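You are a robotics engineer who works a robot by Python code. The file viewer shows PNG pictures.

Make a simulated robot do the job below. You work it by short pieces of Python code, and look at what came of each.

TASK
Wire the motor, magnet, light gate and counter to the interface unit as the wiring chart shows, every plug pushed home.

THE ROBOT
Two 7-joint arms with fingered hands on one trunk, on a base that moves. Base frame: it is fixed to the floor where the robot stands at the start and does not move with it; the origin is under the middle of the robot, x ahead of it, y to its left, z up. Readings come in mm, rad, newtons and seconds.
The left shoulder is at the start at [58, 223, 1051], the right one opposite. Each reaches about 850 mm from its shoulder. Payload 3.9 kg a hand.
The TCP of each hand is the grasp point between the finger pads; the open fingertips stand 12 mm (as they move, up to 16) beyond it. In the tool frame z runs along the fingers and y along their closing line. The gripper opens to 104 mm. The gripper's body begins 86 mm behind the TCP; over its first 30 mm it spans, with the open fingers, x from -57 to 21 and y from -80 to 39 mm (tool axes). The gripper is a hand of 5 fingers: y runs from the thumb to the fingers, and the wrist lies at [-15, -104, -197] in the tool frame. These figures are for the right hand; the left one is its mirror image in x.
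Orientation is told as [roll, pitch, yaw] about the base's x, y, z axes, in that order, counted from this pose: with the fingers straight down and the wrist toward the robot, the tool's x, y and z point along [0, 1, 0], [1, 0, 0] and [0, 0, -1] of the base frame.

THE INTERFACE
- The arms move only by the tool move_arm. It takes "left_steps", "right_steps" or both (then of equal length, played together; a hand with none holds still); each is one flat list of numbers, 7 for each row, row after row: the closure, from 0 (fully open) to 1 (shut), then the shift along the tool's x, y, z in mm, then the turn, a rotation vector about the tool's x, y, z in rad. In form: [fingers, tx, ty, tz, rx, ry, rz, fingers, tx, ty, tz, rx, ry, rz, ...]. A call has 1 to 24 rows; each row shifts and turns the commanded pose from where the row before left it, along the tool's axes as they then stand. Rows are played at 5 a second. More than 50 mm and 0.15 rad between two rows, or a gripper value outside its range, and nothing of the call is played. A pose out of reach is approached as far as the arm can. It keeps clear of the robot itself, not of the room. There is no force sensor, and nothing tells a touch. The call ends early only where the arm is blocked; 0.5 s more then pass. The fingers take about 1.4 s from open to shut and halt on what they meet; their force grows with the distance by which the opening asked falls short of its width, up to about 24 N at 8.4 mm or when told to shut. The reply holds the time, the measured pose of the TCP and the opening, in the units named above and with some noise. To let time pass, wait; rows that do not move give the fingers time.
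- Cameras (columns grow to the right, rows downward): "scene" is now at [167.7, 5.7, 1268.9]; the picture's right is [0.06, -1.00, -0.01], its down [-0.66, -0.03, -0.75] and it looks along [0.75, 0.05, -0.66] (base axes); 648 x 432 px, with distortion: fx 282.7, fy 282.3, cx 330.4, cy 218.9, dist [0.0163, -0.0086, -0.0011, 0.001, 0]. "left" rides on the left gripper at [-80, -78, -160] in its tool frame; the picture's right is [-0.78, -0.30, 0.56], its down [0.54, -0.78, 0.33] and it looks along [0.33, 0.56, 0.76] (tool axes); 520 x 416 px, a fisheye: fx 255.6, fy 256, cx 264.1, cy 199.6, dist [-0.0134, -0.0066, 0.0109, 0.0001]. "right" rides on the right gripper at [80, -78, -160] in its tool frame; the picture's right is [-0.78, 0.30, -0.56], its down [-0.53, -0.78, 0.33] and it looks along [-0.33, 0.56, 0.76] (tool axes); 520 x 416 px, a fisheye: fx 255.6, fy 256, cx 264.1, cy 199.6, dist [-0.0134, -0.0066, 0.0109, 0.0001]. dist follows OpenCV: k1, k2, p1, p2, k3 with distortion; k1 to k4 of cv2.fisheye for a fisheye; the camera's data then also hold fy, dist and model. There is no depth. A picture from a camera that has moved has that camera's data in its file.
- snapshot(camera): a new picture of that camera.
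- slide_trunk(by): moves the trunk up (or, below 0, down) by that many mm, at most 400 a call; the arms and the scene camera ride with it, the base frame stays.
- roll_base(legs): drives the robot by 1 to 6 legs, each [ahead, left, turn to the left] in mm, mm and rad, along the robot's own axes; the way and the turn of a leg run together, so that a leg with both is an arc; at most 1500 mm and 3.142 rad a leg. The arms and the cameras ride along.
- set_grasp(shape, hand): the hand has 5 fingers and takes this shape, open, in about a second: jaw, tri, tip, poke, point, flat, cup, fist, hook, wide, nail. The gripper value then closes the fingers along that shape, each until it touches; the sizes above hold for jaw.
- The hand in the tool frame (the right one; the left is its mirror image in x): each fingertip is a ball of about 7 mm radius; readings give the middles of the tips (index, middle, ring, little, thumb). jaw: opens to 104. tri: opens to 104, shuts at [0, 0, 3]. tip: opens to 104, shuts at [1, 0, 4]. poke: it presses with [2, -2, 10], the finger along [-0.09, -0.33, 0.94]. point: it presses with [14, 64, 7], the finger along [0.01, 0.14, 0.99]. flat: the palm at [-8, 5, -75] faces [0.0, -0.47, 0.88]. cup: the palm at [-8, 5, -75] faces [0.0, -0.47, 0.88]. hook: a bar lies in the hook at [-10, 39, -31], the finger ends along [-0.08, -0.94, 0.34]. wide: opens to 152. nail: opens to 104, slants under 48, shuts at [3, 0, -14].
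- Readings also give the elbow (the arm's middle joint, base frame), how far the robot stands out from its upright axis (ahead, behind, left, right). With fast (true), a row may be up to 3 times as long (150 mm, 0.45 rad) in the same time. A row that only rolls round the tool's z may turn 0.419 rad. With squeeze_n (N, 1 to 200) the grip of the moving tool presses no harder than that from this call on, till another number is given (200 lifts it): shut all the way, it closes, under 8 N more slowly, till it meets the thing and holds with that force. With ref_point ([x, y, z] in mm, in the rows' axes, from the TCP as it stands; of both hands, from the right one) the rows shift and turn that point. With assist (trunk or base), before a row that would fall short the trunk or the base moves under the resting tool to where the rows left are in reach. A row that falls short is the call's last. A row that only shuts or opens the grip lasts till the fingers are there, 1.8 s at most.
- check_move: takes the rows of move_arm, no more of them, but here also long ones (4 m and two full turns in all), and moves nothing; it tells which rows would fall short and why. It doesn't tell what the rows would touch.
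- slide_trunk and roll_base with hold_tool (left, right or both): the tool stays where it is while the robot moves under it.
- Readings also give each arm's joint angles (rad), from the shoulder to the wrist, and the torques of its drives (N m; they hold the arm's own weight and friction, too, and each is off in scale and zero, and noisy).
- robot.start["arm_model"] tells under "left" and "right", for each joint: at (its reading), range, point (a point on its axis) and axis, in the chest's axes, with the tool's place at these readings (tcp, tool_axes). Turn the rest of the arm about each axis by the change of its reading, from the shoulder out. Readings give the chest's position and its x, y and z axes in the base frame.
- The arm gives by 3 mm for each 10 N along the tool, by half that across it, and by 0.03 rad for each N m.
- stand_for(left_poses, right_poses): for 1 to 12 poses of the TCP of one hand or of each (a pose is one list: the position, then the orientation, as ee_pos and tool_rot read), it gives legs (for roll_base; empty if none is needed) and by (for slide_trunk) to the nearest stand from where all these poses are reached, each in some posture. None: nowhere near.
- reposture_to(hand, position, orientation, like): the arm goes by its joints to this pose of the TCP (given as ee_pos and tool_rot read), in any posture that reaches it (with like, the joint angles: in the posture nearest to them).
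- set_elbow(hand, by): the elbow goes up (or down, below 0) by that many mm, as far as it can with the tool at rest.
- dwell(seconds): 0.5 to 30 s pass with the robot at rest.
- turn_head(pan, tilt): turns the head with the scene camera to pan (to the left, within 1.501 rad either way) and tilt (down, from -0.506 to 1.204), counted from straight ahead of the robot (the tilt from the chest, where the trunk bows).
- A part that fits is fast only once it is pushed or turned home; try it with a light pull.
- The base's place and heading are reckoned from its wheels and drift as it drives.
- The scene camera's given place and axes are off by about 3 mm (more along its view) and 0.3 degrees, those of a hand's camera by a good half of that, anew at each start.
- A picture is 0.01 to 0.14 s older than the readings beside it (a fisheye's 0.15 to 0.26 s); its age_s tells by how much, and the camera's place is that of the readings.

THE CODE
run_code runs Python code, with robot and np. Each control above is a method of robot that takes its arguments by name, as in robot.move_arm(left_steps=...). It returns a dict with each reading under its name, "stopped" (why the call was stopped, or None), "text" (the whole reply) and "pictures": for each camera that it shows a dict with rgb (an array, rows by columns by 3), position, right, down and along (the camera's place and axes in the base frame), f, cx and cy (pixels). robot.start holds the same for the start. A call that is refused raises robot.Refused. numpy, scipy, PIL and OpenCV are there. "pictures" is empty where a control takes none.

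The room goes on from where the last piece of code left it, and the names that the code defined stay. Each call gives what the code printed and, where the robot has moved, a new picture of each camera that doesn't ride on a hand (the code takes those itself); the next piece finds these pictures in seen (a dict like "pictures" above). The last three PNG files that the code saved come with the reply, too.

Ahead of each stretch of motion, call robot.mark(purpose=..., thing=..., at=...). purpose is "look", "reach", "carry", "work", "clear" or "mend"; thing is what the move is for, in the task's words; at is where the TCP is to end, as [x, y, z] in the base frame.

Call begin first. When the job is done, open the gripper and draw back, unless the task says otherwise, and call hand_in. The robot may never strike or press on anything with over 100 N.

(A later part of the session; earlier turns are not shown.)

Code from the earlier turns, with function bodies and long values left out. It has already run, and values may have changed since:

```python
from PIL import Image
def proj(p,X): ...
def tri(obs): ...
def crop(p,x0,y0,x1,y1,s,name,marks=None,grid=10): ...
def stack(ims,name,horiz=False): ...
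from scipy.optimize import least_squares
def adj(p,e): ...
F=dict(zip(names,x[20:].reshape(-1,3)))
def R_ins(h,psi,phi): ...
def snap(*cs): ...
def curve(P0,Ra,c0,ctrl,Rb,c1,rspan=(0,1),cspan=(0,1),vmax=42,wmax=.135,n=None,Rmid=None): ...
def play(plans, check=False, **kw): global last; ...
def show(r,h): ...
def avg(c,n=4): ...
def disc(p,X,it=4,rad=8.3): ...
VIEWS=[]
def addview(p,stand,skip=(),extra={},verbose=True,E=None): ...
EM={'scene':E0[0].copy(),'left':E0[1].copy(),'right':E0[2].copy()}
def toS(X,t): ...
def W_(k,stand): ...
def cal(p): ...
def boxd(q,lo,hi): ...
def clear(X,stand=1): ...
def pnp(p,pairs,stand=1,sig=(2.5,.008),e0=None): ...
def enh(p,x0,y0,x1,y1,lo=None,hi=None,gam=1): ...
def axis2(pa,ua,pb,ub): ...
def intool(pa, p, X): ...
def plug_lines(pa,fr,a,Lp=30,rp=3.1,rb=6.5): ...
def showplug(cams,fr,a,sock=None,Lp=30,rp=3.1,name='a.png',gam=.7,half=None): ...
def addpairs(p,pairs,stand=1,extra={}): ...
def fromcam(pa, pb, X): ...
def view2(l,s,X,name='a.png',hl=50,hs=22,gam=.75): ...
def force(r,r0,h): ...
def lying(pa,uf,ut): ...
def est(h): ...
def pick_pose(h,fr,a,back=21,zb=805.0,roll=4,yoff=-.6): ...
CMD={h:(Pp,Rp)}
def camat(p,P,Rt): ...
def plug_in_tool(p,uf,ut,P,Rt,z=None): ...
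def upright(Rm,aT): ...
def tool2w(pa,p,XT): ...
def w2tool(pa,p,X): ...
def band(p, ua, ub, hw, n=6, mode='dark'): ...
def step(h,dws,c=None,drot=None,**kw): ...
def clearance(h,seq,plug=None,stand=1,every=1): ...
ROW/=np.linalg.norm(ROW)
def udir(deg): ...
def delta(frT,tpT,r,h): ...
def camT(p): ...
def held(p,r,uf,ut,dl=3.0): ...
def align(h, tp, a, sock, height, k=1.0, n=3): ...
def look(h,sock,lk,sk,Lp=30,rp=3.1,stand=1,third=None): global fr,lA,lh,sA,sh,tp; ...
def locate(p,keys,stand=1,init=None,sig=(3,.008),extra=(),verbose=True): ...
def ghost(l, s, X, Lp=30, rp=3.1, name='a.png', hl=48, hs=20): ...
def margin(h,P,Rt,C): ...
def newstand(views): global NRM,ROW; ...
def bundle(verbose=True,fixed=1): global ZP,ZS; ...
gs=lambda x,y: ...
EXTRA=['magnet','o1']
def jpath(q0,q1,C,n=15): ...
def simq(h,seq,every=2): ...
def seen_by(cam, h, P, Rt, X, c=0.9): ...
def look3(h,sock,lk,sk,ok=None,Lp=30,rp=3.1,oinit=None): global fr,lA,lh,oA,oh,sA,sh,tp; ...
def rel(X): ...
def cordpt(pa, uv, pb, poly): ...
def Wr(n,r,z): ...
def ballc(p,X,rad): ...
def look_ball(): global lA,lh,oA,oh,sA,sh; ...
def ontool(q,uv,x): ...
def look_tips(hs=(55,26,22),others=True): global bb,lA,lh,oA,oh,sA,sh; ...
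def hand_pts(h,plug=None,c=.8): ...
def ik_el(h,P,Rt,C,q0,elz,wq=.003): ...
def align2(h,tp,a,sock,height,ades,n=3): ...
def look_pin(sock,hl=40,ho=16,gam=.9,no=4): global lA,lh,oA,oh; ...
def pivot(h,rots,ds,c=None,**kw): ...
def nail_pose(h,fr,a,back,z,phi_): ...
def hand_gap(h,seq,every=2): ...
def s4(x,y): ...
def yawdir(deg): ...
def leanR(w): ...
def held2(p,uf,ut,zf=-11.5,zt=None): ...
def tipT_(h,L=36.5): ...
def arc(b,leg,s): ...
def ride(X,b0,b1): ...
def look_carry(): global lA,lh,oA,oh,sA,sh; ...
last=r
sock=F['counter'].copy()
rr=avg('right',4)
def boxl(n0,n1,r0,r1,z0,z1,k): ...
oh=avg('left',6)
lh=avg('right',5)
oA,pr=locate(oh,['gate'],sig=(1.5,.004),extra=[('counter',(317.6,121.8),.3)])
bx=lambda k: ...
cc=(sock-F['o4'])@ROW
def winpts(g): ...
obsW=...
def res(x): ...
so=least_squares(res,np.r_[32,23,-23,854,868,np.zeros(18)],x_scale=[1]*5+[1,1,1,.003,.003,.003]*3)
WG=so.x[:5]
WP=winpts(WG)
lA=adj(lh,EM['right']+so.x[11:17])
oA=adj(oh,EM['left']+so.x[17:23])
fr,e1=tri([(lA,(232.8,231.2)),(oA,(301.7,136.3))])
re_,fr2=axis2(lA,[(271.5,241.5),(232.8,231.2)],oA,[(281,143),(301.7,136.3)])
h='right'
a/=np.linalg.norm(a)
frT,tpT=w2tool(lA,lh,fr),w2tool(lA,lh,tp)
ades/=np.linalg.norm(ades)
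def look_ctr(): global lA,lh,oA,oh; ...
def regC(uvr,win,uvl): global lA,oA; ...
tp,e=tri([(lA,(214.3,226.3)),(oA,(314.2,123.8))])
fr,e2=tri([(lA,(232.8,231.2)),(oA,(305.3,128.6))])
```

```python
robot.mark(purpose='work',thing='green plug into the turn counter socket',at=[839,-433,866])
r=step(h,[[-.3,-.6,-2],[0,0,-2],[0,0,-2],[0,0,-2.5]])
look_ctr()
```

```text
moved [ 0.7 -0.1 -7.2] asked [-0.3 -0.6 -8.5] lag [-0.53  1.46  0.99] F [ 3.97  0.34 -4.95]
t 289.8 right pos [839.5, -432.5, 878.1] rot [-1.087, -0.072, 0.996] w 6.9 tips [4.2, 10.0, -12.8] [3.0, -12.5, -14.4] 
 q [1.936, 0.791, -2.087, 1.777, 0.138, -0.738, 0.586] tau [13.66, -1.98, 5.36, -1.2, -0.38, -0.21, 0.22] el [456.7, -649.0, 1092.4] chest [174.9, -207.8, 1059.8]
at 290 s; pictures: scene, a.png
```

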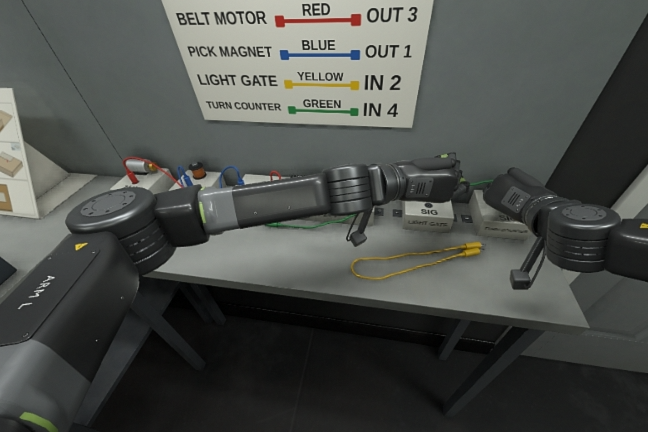

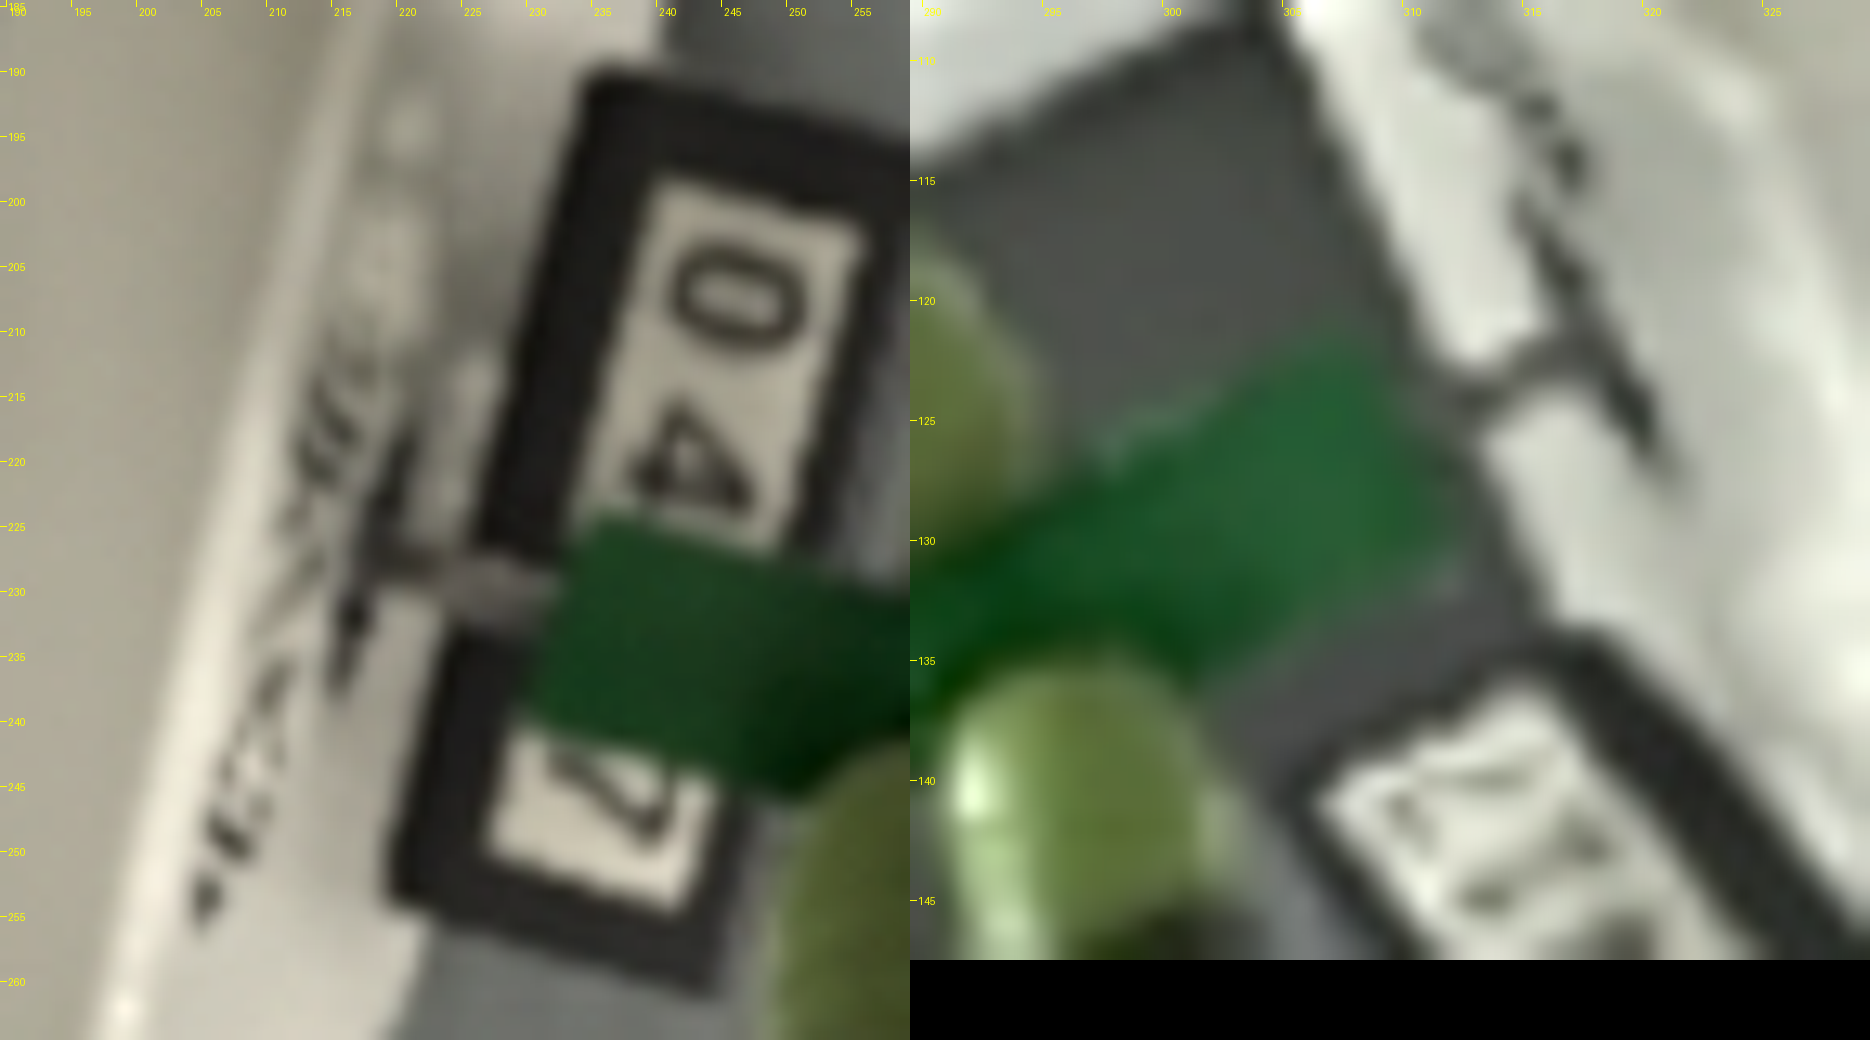

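```python
r=pivot(h,[[0,0,0],[0,-.03,0],[0,-.03,0],[0,-.03,0]],[[-.5,-.3,-2],[-.3,0,-1.5],[0,0,-1.2],[0,0,-1]])
print(np.degrees(np.arcsin(-CMD[h][1][2,0])))
look_ctr()
```

```text
moved [-1.7  0.3 -3.4] lag [-1.6   2.27  2.12] F [-0.98 -0.94 -2.34]
t 290.9 right pos [837.8, -432.2, 874.7] rot [-1.168, -0.069, 0.994] w 7.0 tips [4.2, 10.0, -12.8] [3.0, -12.5, -14.4] 
 q [1.883, 0.789, -2.07, 1.791, 0.012, -0.81, 0.613] tau [13.37, -0.38, 5.72, -0.58, -0.43, -0.43, 0.21] el [455.8, -647.6, 1077.5] chest [175.0, -207.8, 1059.7]
66.98678067247653
at 291 s; pictures: scene, a.png
```

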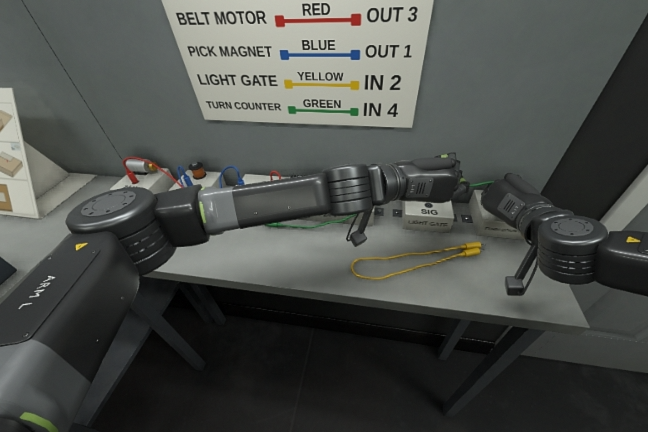

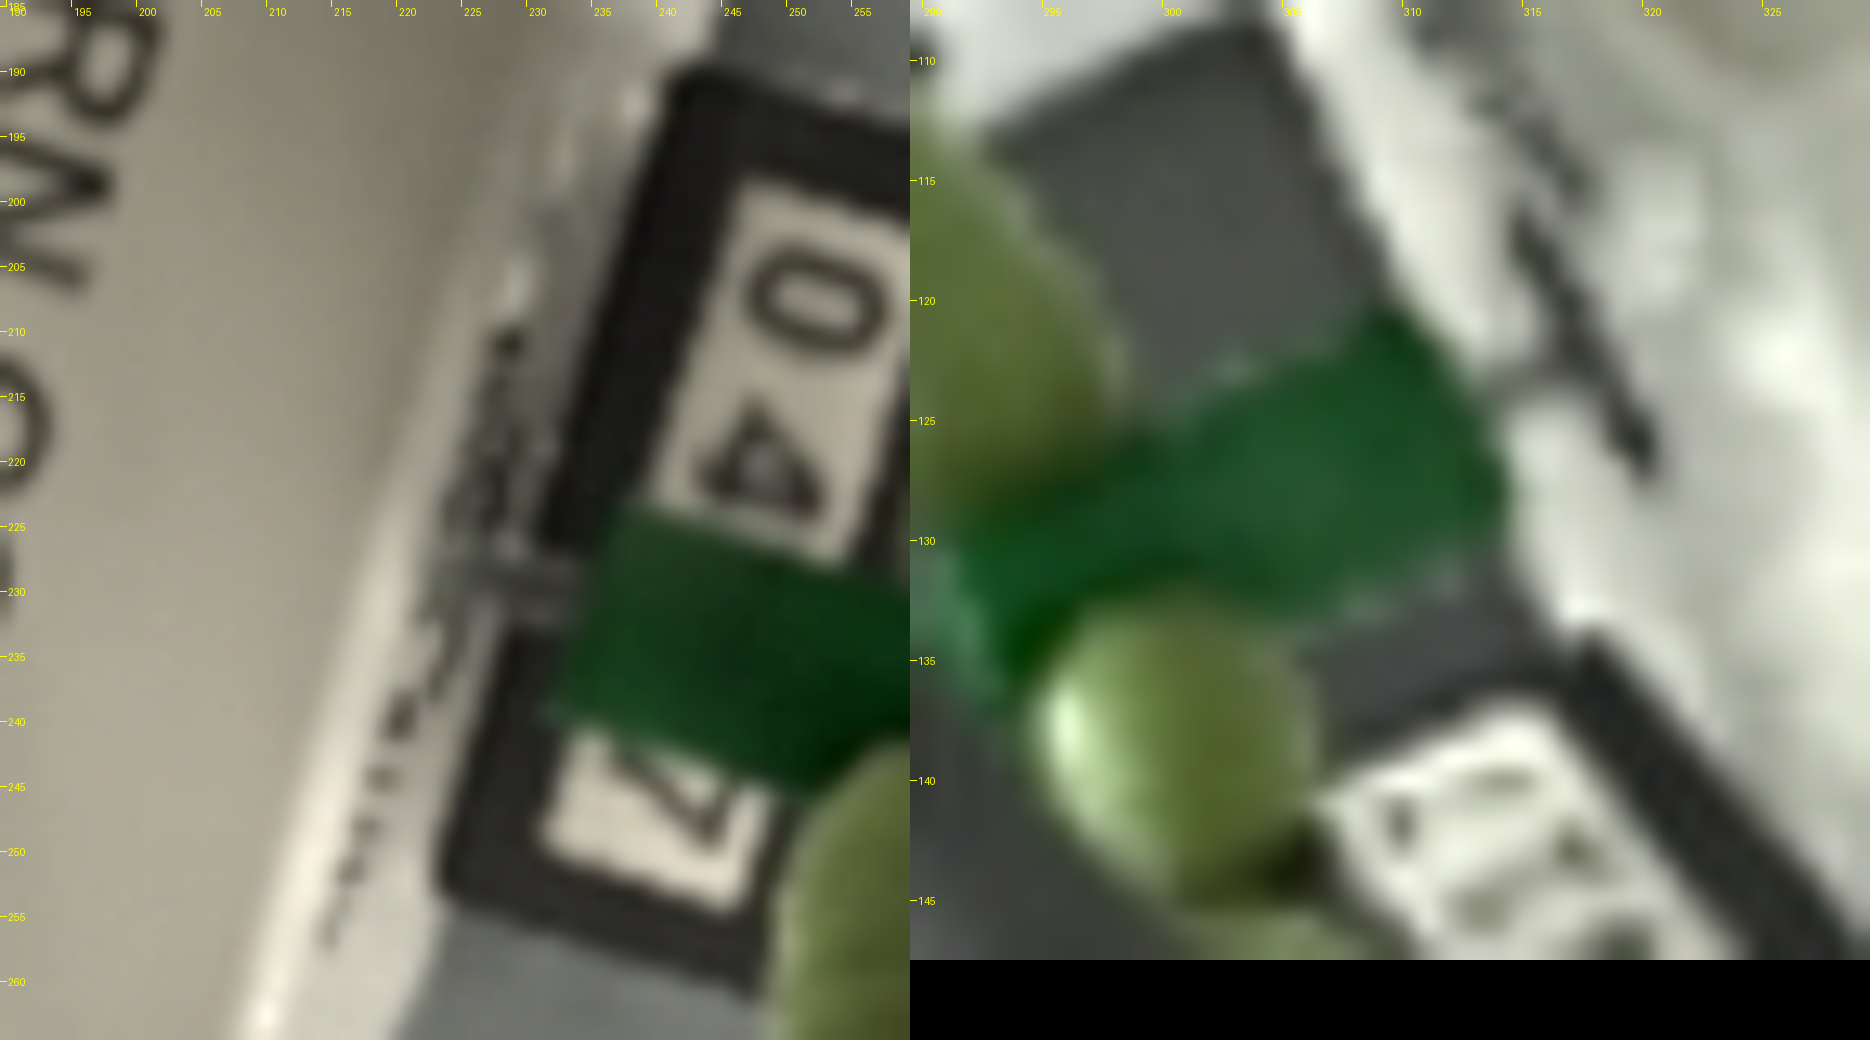

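```python
hh=np.array([np.cos(np.radians(-31)),np.sin(np.radians(-31)),0])
r=step(h,[[0,0,0],[0,0,0],[0,0,-2.5],[0,0,-3],[0,0,-3]],c=1.0,squeeze_n=200)
look_ctr()
```

```text
moved [ 1.7  0.4 -3.8] asked [ 0.   0.  -8.5] lag [0.1  2.67 6.82] F [  2.25  -0.26 -11.8 ]
t 292.3 right pos [839.5, -431.8, 870.9] rot [-1.174, -0.073, 0.996] w 5.9 tips [3.3, 9.7, -13.1] [1.5, -13.5, -15.6] 
 q [1.862, 0.785, -2.061, 1.777, -0.012, -0.808, 0.623] tau [8.11, -1.54, 2.05, -0.43, 0.87, 0.29, 0.42] el [458.4, -646.7, 1074.2] chest [173.5, -207.9, 1059.2]
at 292 s; pictures: scene, a.png
```

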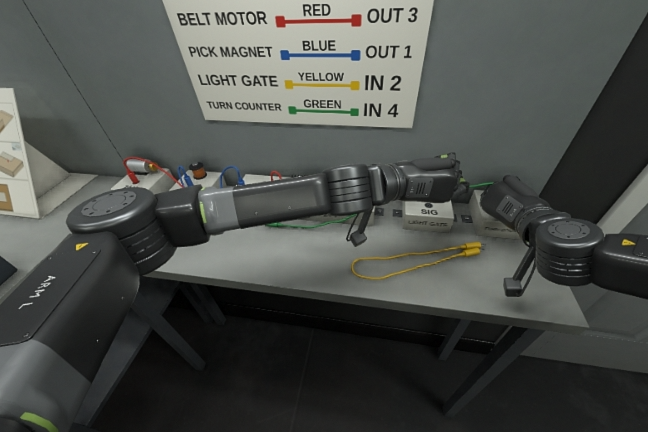

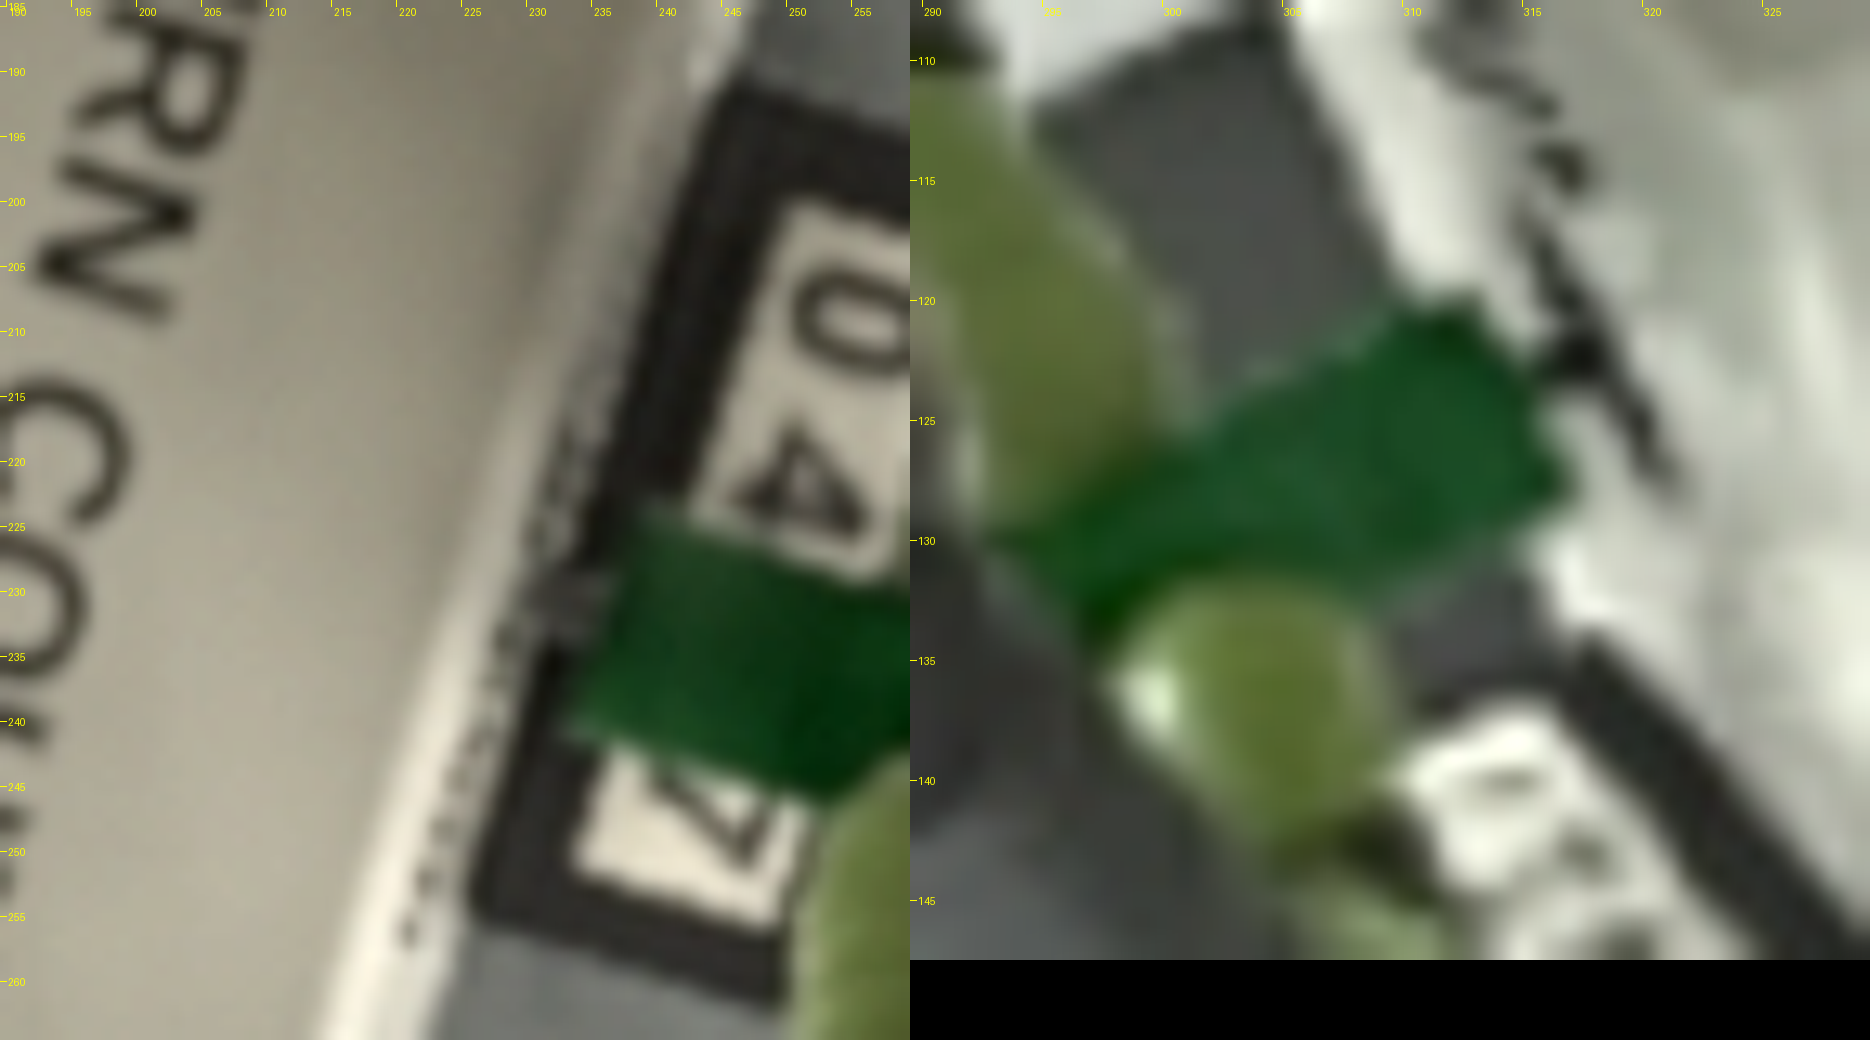

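```python
r=step(h,[[0,0,-2.5],[0,0,-2.5]],c=1.0)
look_ctr()
```

```text
moved [-0.6 -0.6 -4.3] asked [ 0.  0. -5.] lag [-0.5   2.07  7.52] F [  2.99  -0.15 -11.95]
t 293.0 right pos [838.9, -432.4, 866.6] rot [-1.174, -0.074, 0.996] w 5.9 tips [3.3, 9.7, -13.1] [1.5, -13.5, -15.6] 
 q [1.85, 0.784, -2.058, 1.772, -0.024, -0.81, 0.628] tau [8.02, -1.28, 2.32, -0.61, 0.84, 0.32, 0.47] el [458.5, -646.8, 1070.9] chest [173.3, -207.9, 1059.2]
at 293 s; pictures: scene, a.png
```

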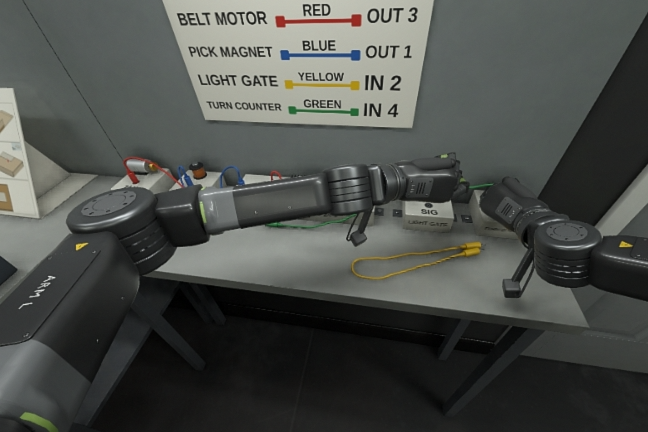

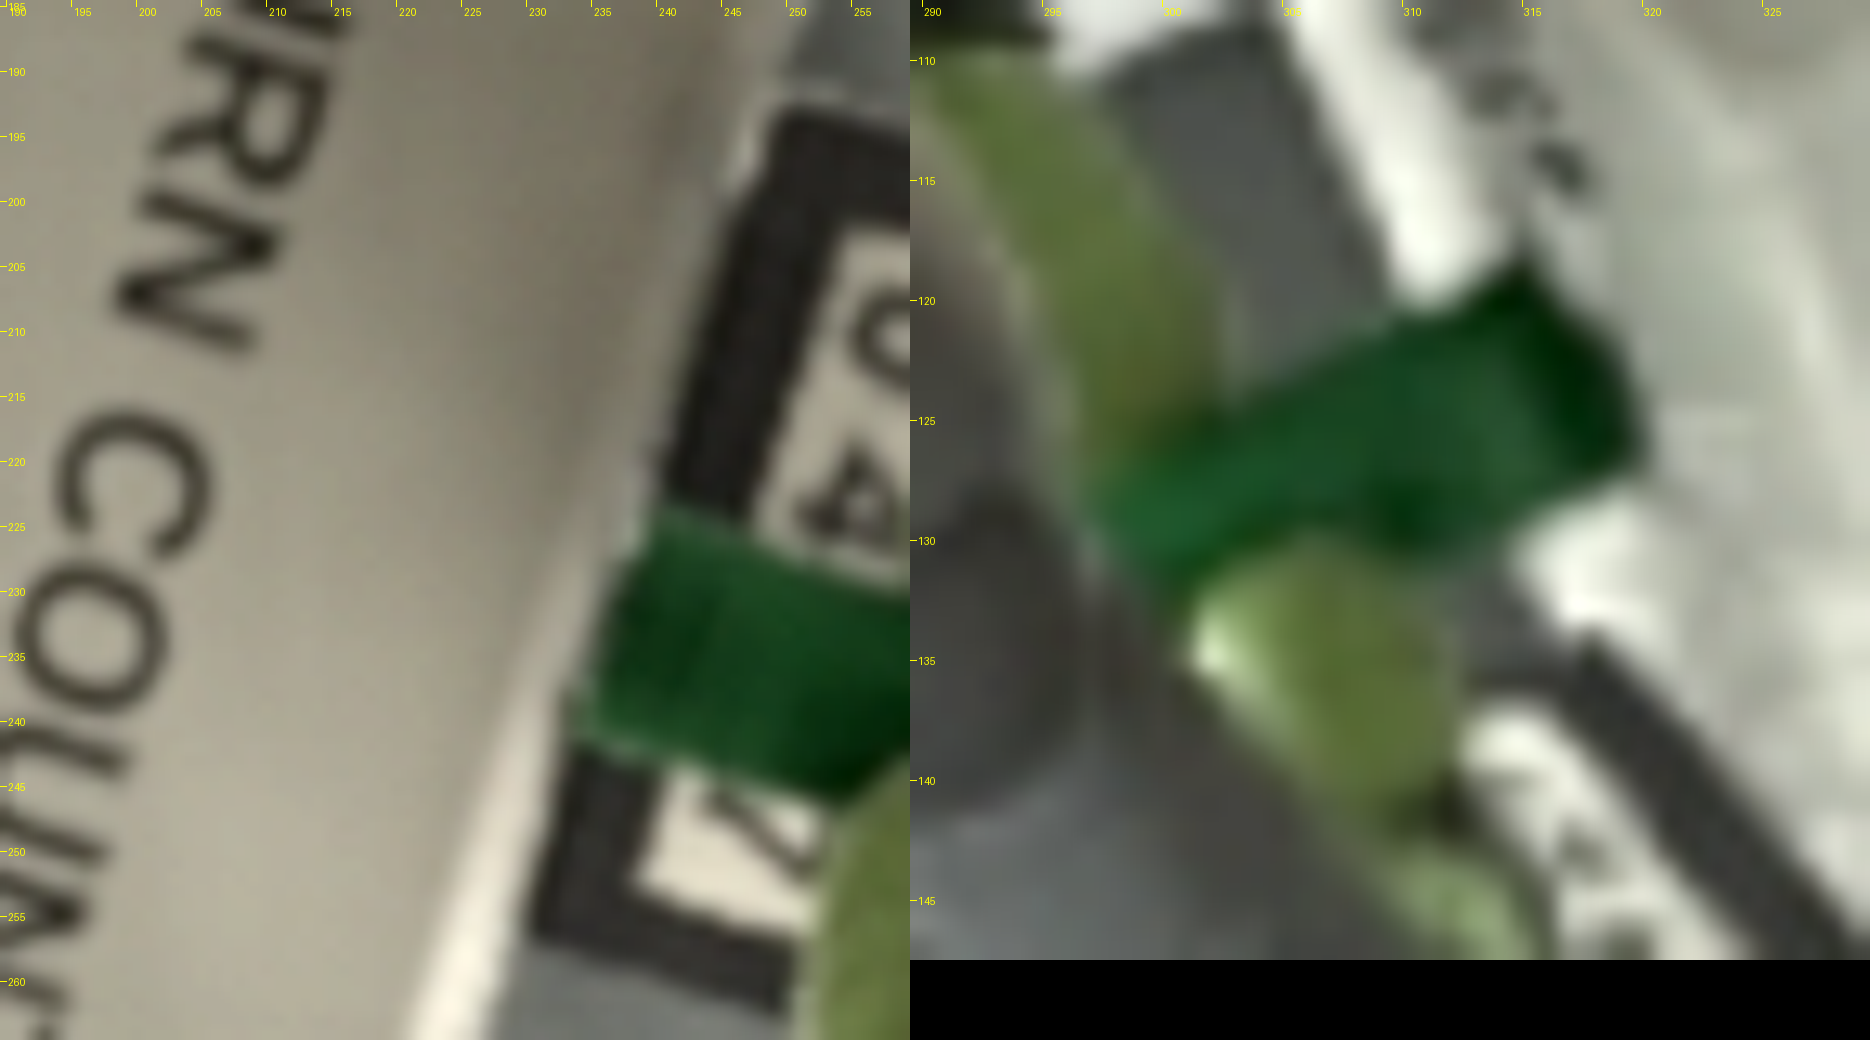

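```python
r=step(h,[[0,0,-2.5]],c=1.0)
look_ctr();homeO=oh
```

```text
moved [-0.2 -0.6 -0.6] asked [ 0.   0.  -2.5] lag [-0.7   1.47  9.42] F [  1.9   -0.38 -14.53]
t 293.4 right pos [838.7, -433.0, 866.0] rot [-1.177, -0.074, 0.997] w 6.0 tips [3.3, 9.7, -13.1] [1.5, -13.5, -15.6] 
 q [1.845, 0.785, -2.056, 1.773, -0.03, -0.812, 0.632] tau [5.97, -0.78, 0.61, -0.18, 1.27, 0.51, 0.52] el [454.9, -648.6, 1072.5] chest [173.2, -207.8, 1059.2]
at 294 s; pictures: scene, a.png
```

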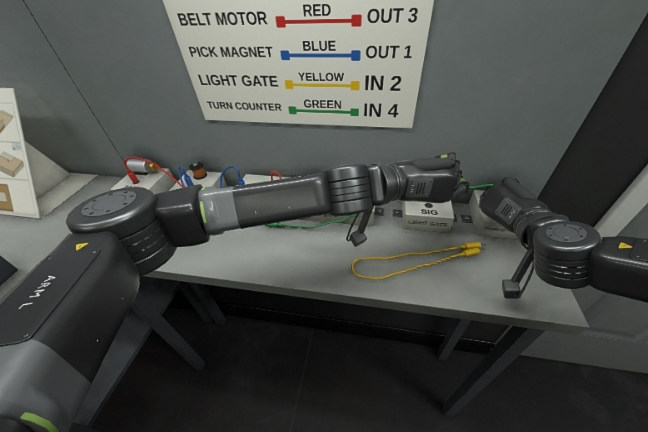

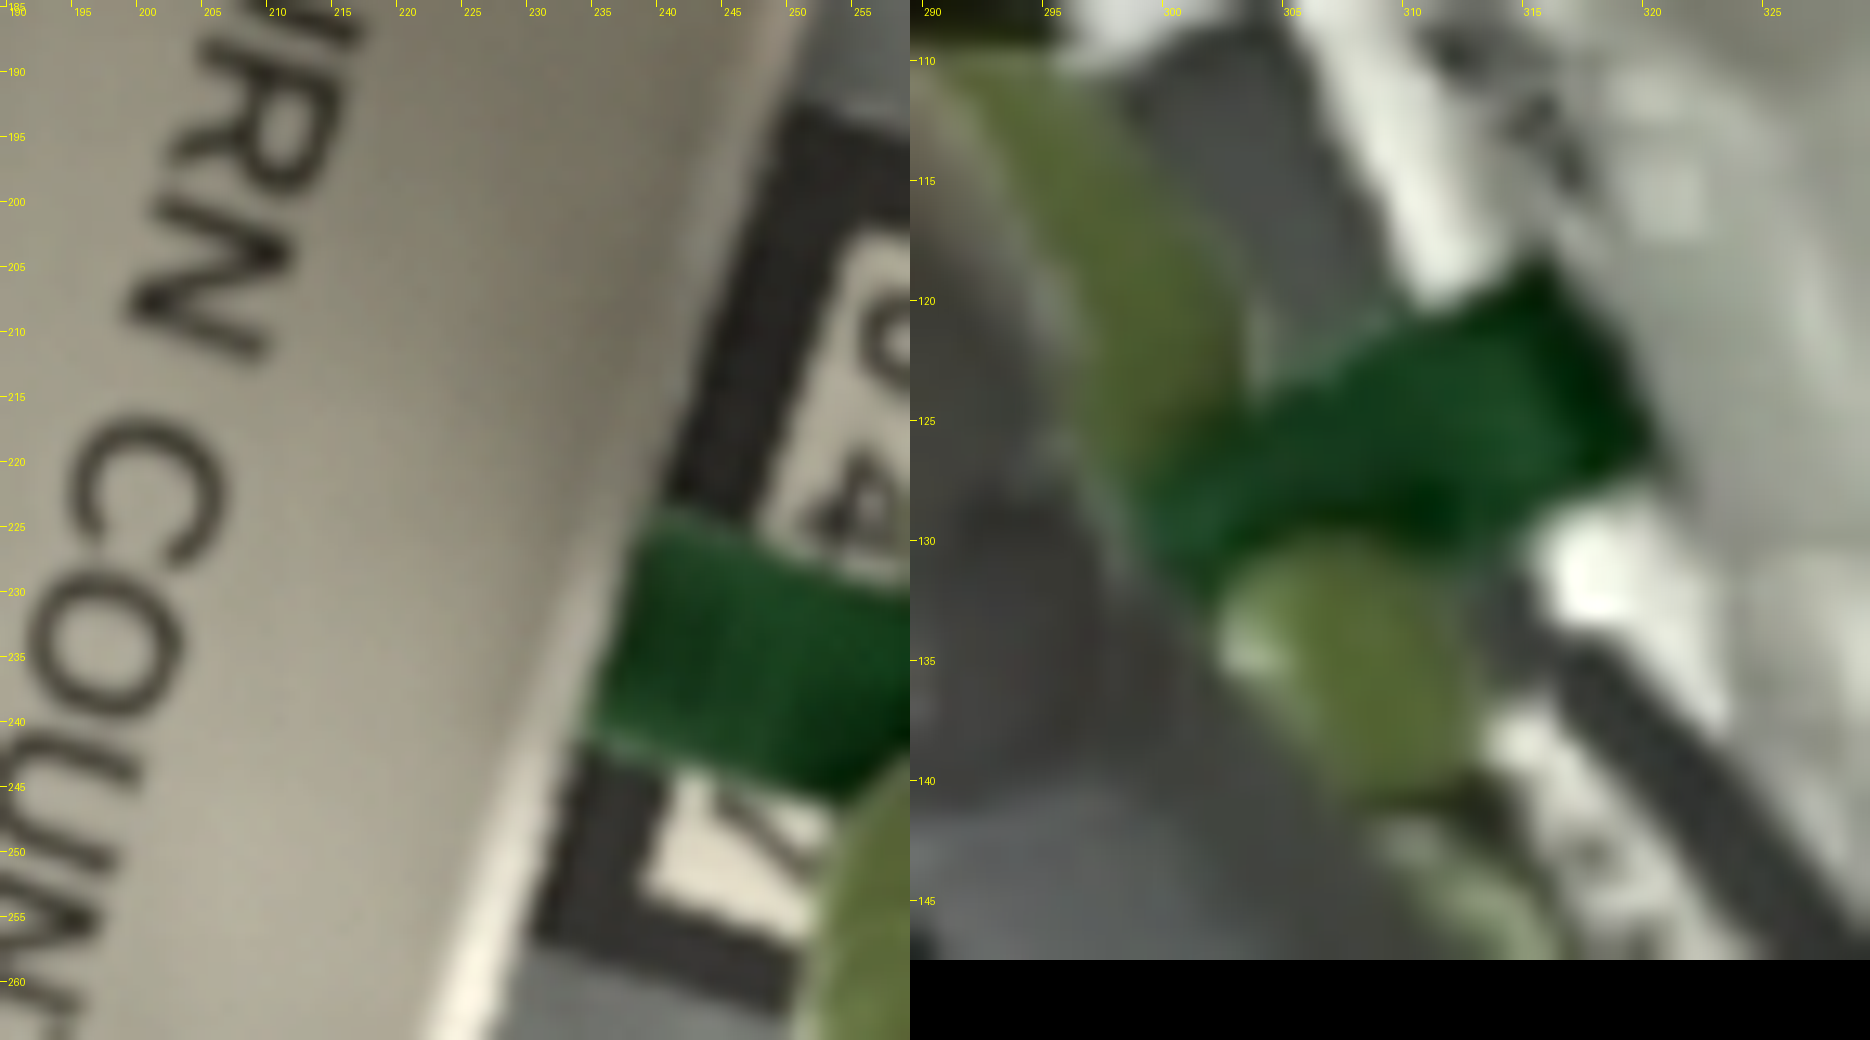

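```python
r=step(h,[[0,0,5],[0,0,4],[0,0,2.5],[0,0,2]],c=1.0,squeeze_n=5)
look_ctr()
```

```text
moved [-1.5 -0.6  2.1] asked [ 0.   0.  13.5] lag [-2.2   0.87 -1.98] F [-2.44 -2.28  5.34]
t 294.8 right pos [837.2, -433.6, 868.1] rot [-1.171, -0.068, 0.995] w 6.5 tips [3.3, 9.7, -13.1] [5.6, -14.1, -14.6] 
 q [1.862, 0.792, -2.058, 1.787, -0.002, -0.813, 0.609] tau [18.02, 0.11, 9.14, -1.41, -1.46, -1.24, 0.07] el [458.2, -646.5, 1072.8] chest [175.5, -208.3, 1058.7]
at 295 s; pictures: scene, a.png
```

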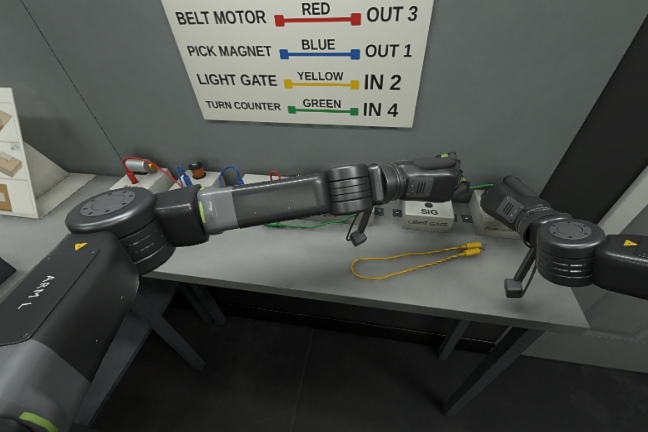

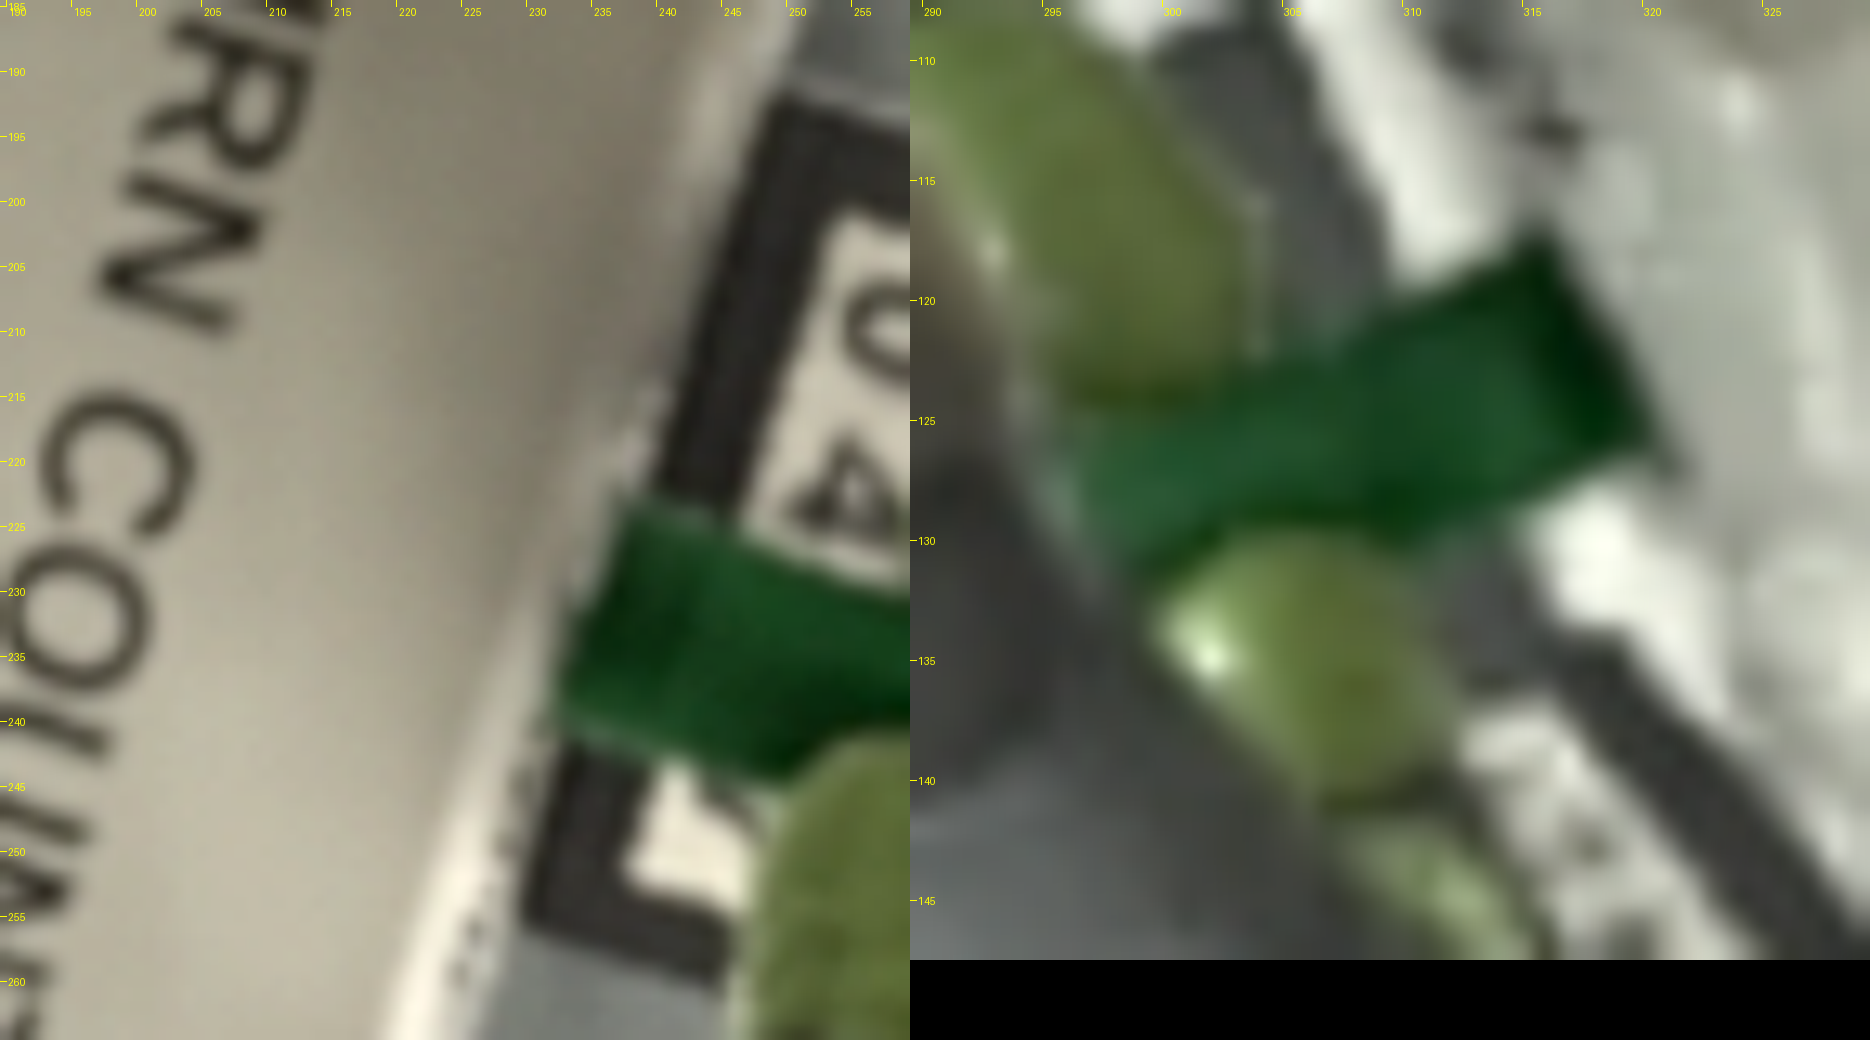

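```python
EXTRA.append('counter')
P0,Ra=CMD['right'];Pq=np.array([792,-520,930.]);Rq=R_ins('right',np.radians(-5),np.radians(78))
back=-Ra[:,2];Pa=P0+[0,0,-1.5]
seq=[(Pa,Ra,.78),(Pa,Ra,.78),(Pa+back*6,Ra,.78),(Pa+back*18,Ra,.78)]+curve(Pa+back*18,Ra,.78,[Pa+back*55,np.array([780,-470,925.]),Pq],Rq,.74,rspan=(.1,1),vmax=25)
print(play({'right':(P0,Ra,seq)},check=True));clearance('right',seq[2:],None,every=2);print(hand_gap('right',seq));simq('right',seq,4)
```

```text
every row is in reach
right fingertips at the last pose, as now bent (base frame): [[779.0, -508.0, 930.0], [735.0, -516.0, 950.0], [732.0, -519.0, 968.0], [729.0, -520.0, 981.0], [774.0, -532.0, 929.0]]
0 [ 835. -432.  871.] 0.78 [(0.3, 'dipM', 'plugcounter'), (4.5, 'tipI', 'plugcounter'), (4.8, 'tipT', 'plugcounter')]
2 [ 818. -423.  880.] 0.78 [(15.0, 'tipI', 'plugcounter'), (19.7, 'dipM', 'plugcounter'), (21.0, 'tipT', 'plugcounter')]
4 [ 795. -443.  903.] 0.76 [(27.9, 'tipI', 'plugcounter'), (30.1, 'dipI', 'plugcounter'), (43.7, 'pipM', 'plugcounter')]
6 [ 788. -480.  921.] 0.75 [(45.8, 'dipI', 'plugcounter'), (49.0, 'tipI', 'plugcounter'), (57.8, 'cam', 'table')]
8 [ 791. -514.  929.] 0.74 [(64.4, 'dipI', 'plugcounter'), (65.9, 'cam', 'table'), (70.0, 'pipI', 'plugcounter')]
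9 [ 792. -520.  930.] 0.74 [(68.1, 'dipI', 'plugcounter'), (69.8, 'cam', 'table'), (72.4, 'pipI', 'plugcounter')]
[62, 52, 47, 75, 114, 136]
0 [ 1.86  0.78 -2.06  1.77 -0.01 -0.81  0.61] 0.0 [ 459. -649. 1072.]
4 [ 1.89  0.8  -2.06  1.87  0.02 -0.89  0.59] 0.0 [ 455. -652. 1079.]
8 [ 1.93  1.17 -2.03  1.94 -0.31 -0.33  0.54] 0.0 [ 358. -725. 1071.]
11 [ 1.55  1.29 -1.56  1.8  -0.48  0.05  0.51] 0.0 [ 325. -739. 1032.]
at 295 s; pictures: scene
```

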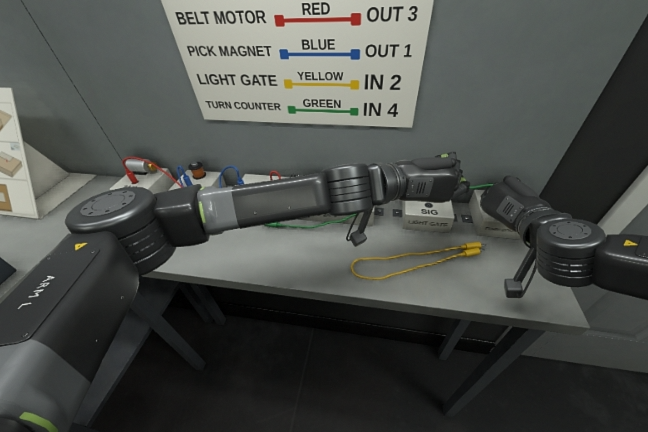

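```python
v=[v for v in VIEWS if v['p']['cam']=='left' and v['stand']==1][0]['p']
print(tri([(cal(v),(98.5,61.5)),(cal(oh),(113,95.5))]))
crop(v,60,0,300,120,4,'a.png');crop(oh,40,0,280,130,4,'b.png')
```

```text
(array([  685.45, -1957.82,  1759.76]), [array([-0. , -0.5]), array([0.3, 0.5])])
at 295 s; pictures: a.png, b.png
```

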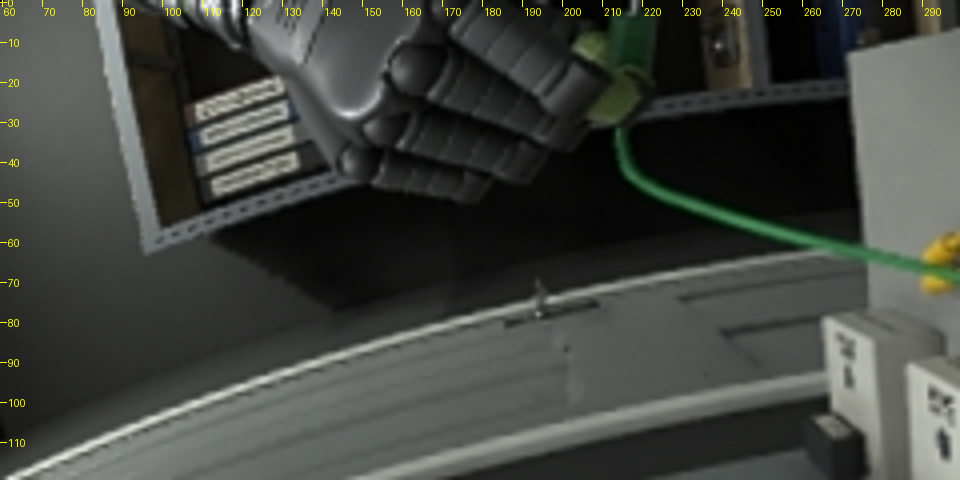

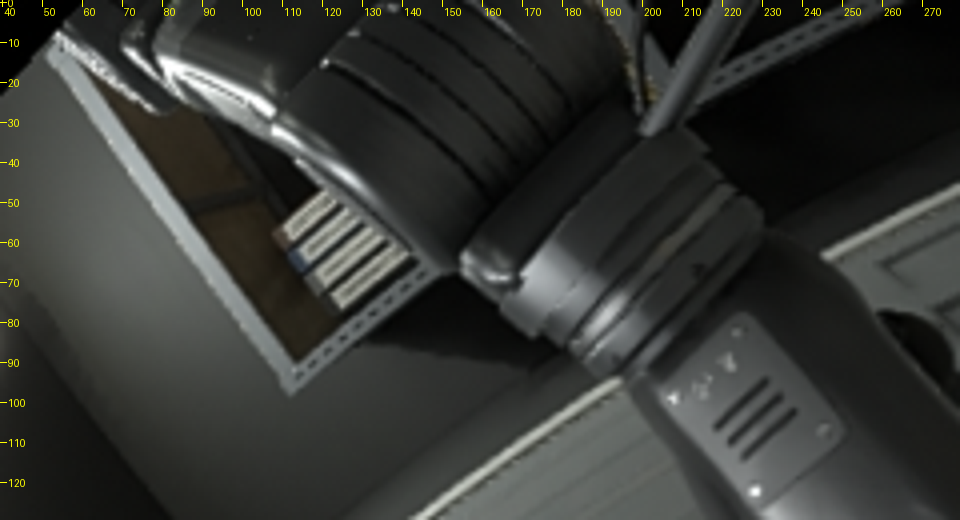

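```python
robot.mark(purpose='clear',thing='green plug in the turn counter',at=[float(x) for x in Pq])
r=play({'right':(P0,Ra,seq)});CMD['right']=seq[-1][:2];show(r,'right')
snap('right');ll,rr,sh=avg('left',4),avg('right',4),avg('scene',4)
stack([Image.fromarray(rr['rgb']).resize((936,749),Image.LANCZOS),Image.fromarray(ll['rgb']).resize((936,749),Image.LANCZOS)],'a.png',True)
crop(sh,240,140,560,300,6,'b.png')
```

```text
t 298.4 right pos [790.6, -518.9, 930.6] rot [-1.363, -0.004, 1.483] w 27.2 tips [1.7, 20.6, -12.5] [2.2, -20.9, -14.8] 
 q [1.515, 1.288, -1.52, 1.801, -0.593, 0.049, 0.618] tau [11.85, 2.87, 6.96, 0.84, -0.01, -0.79, 0.18] el [323.8, -738.5, 1030.9] chest [173.4, -209.4, 1059.4]
at 298 s; pictures: scene, a.png, b.png
```

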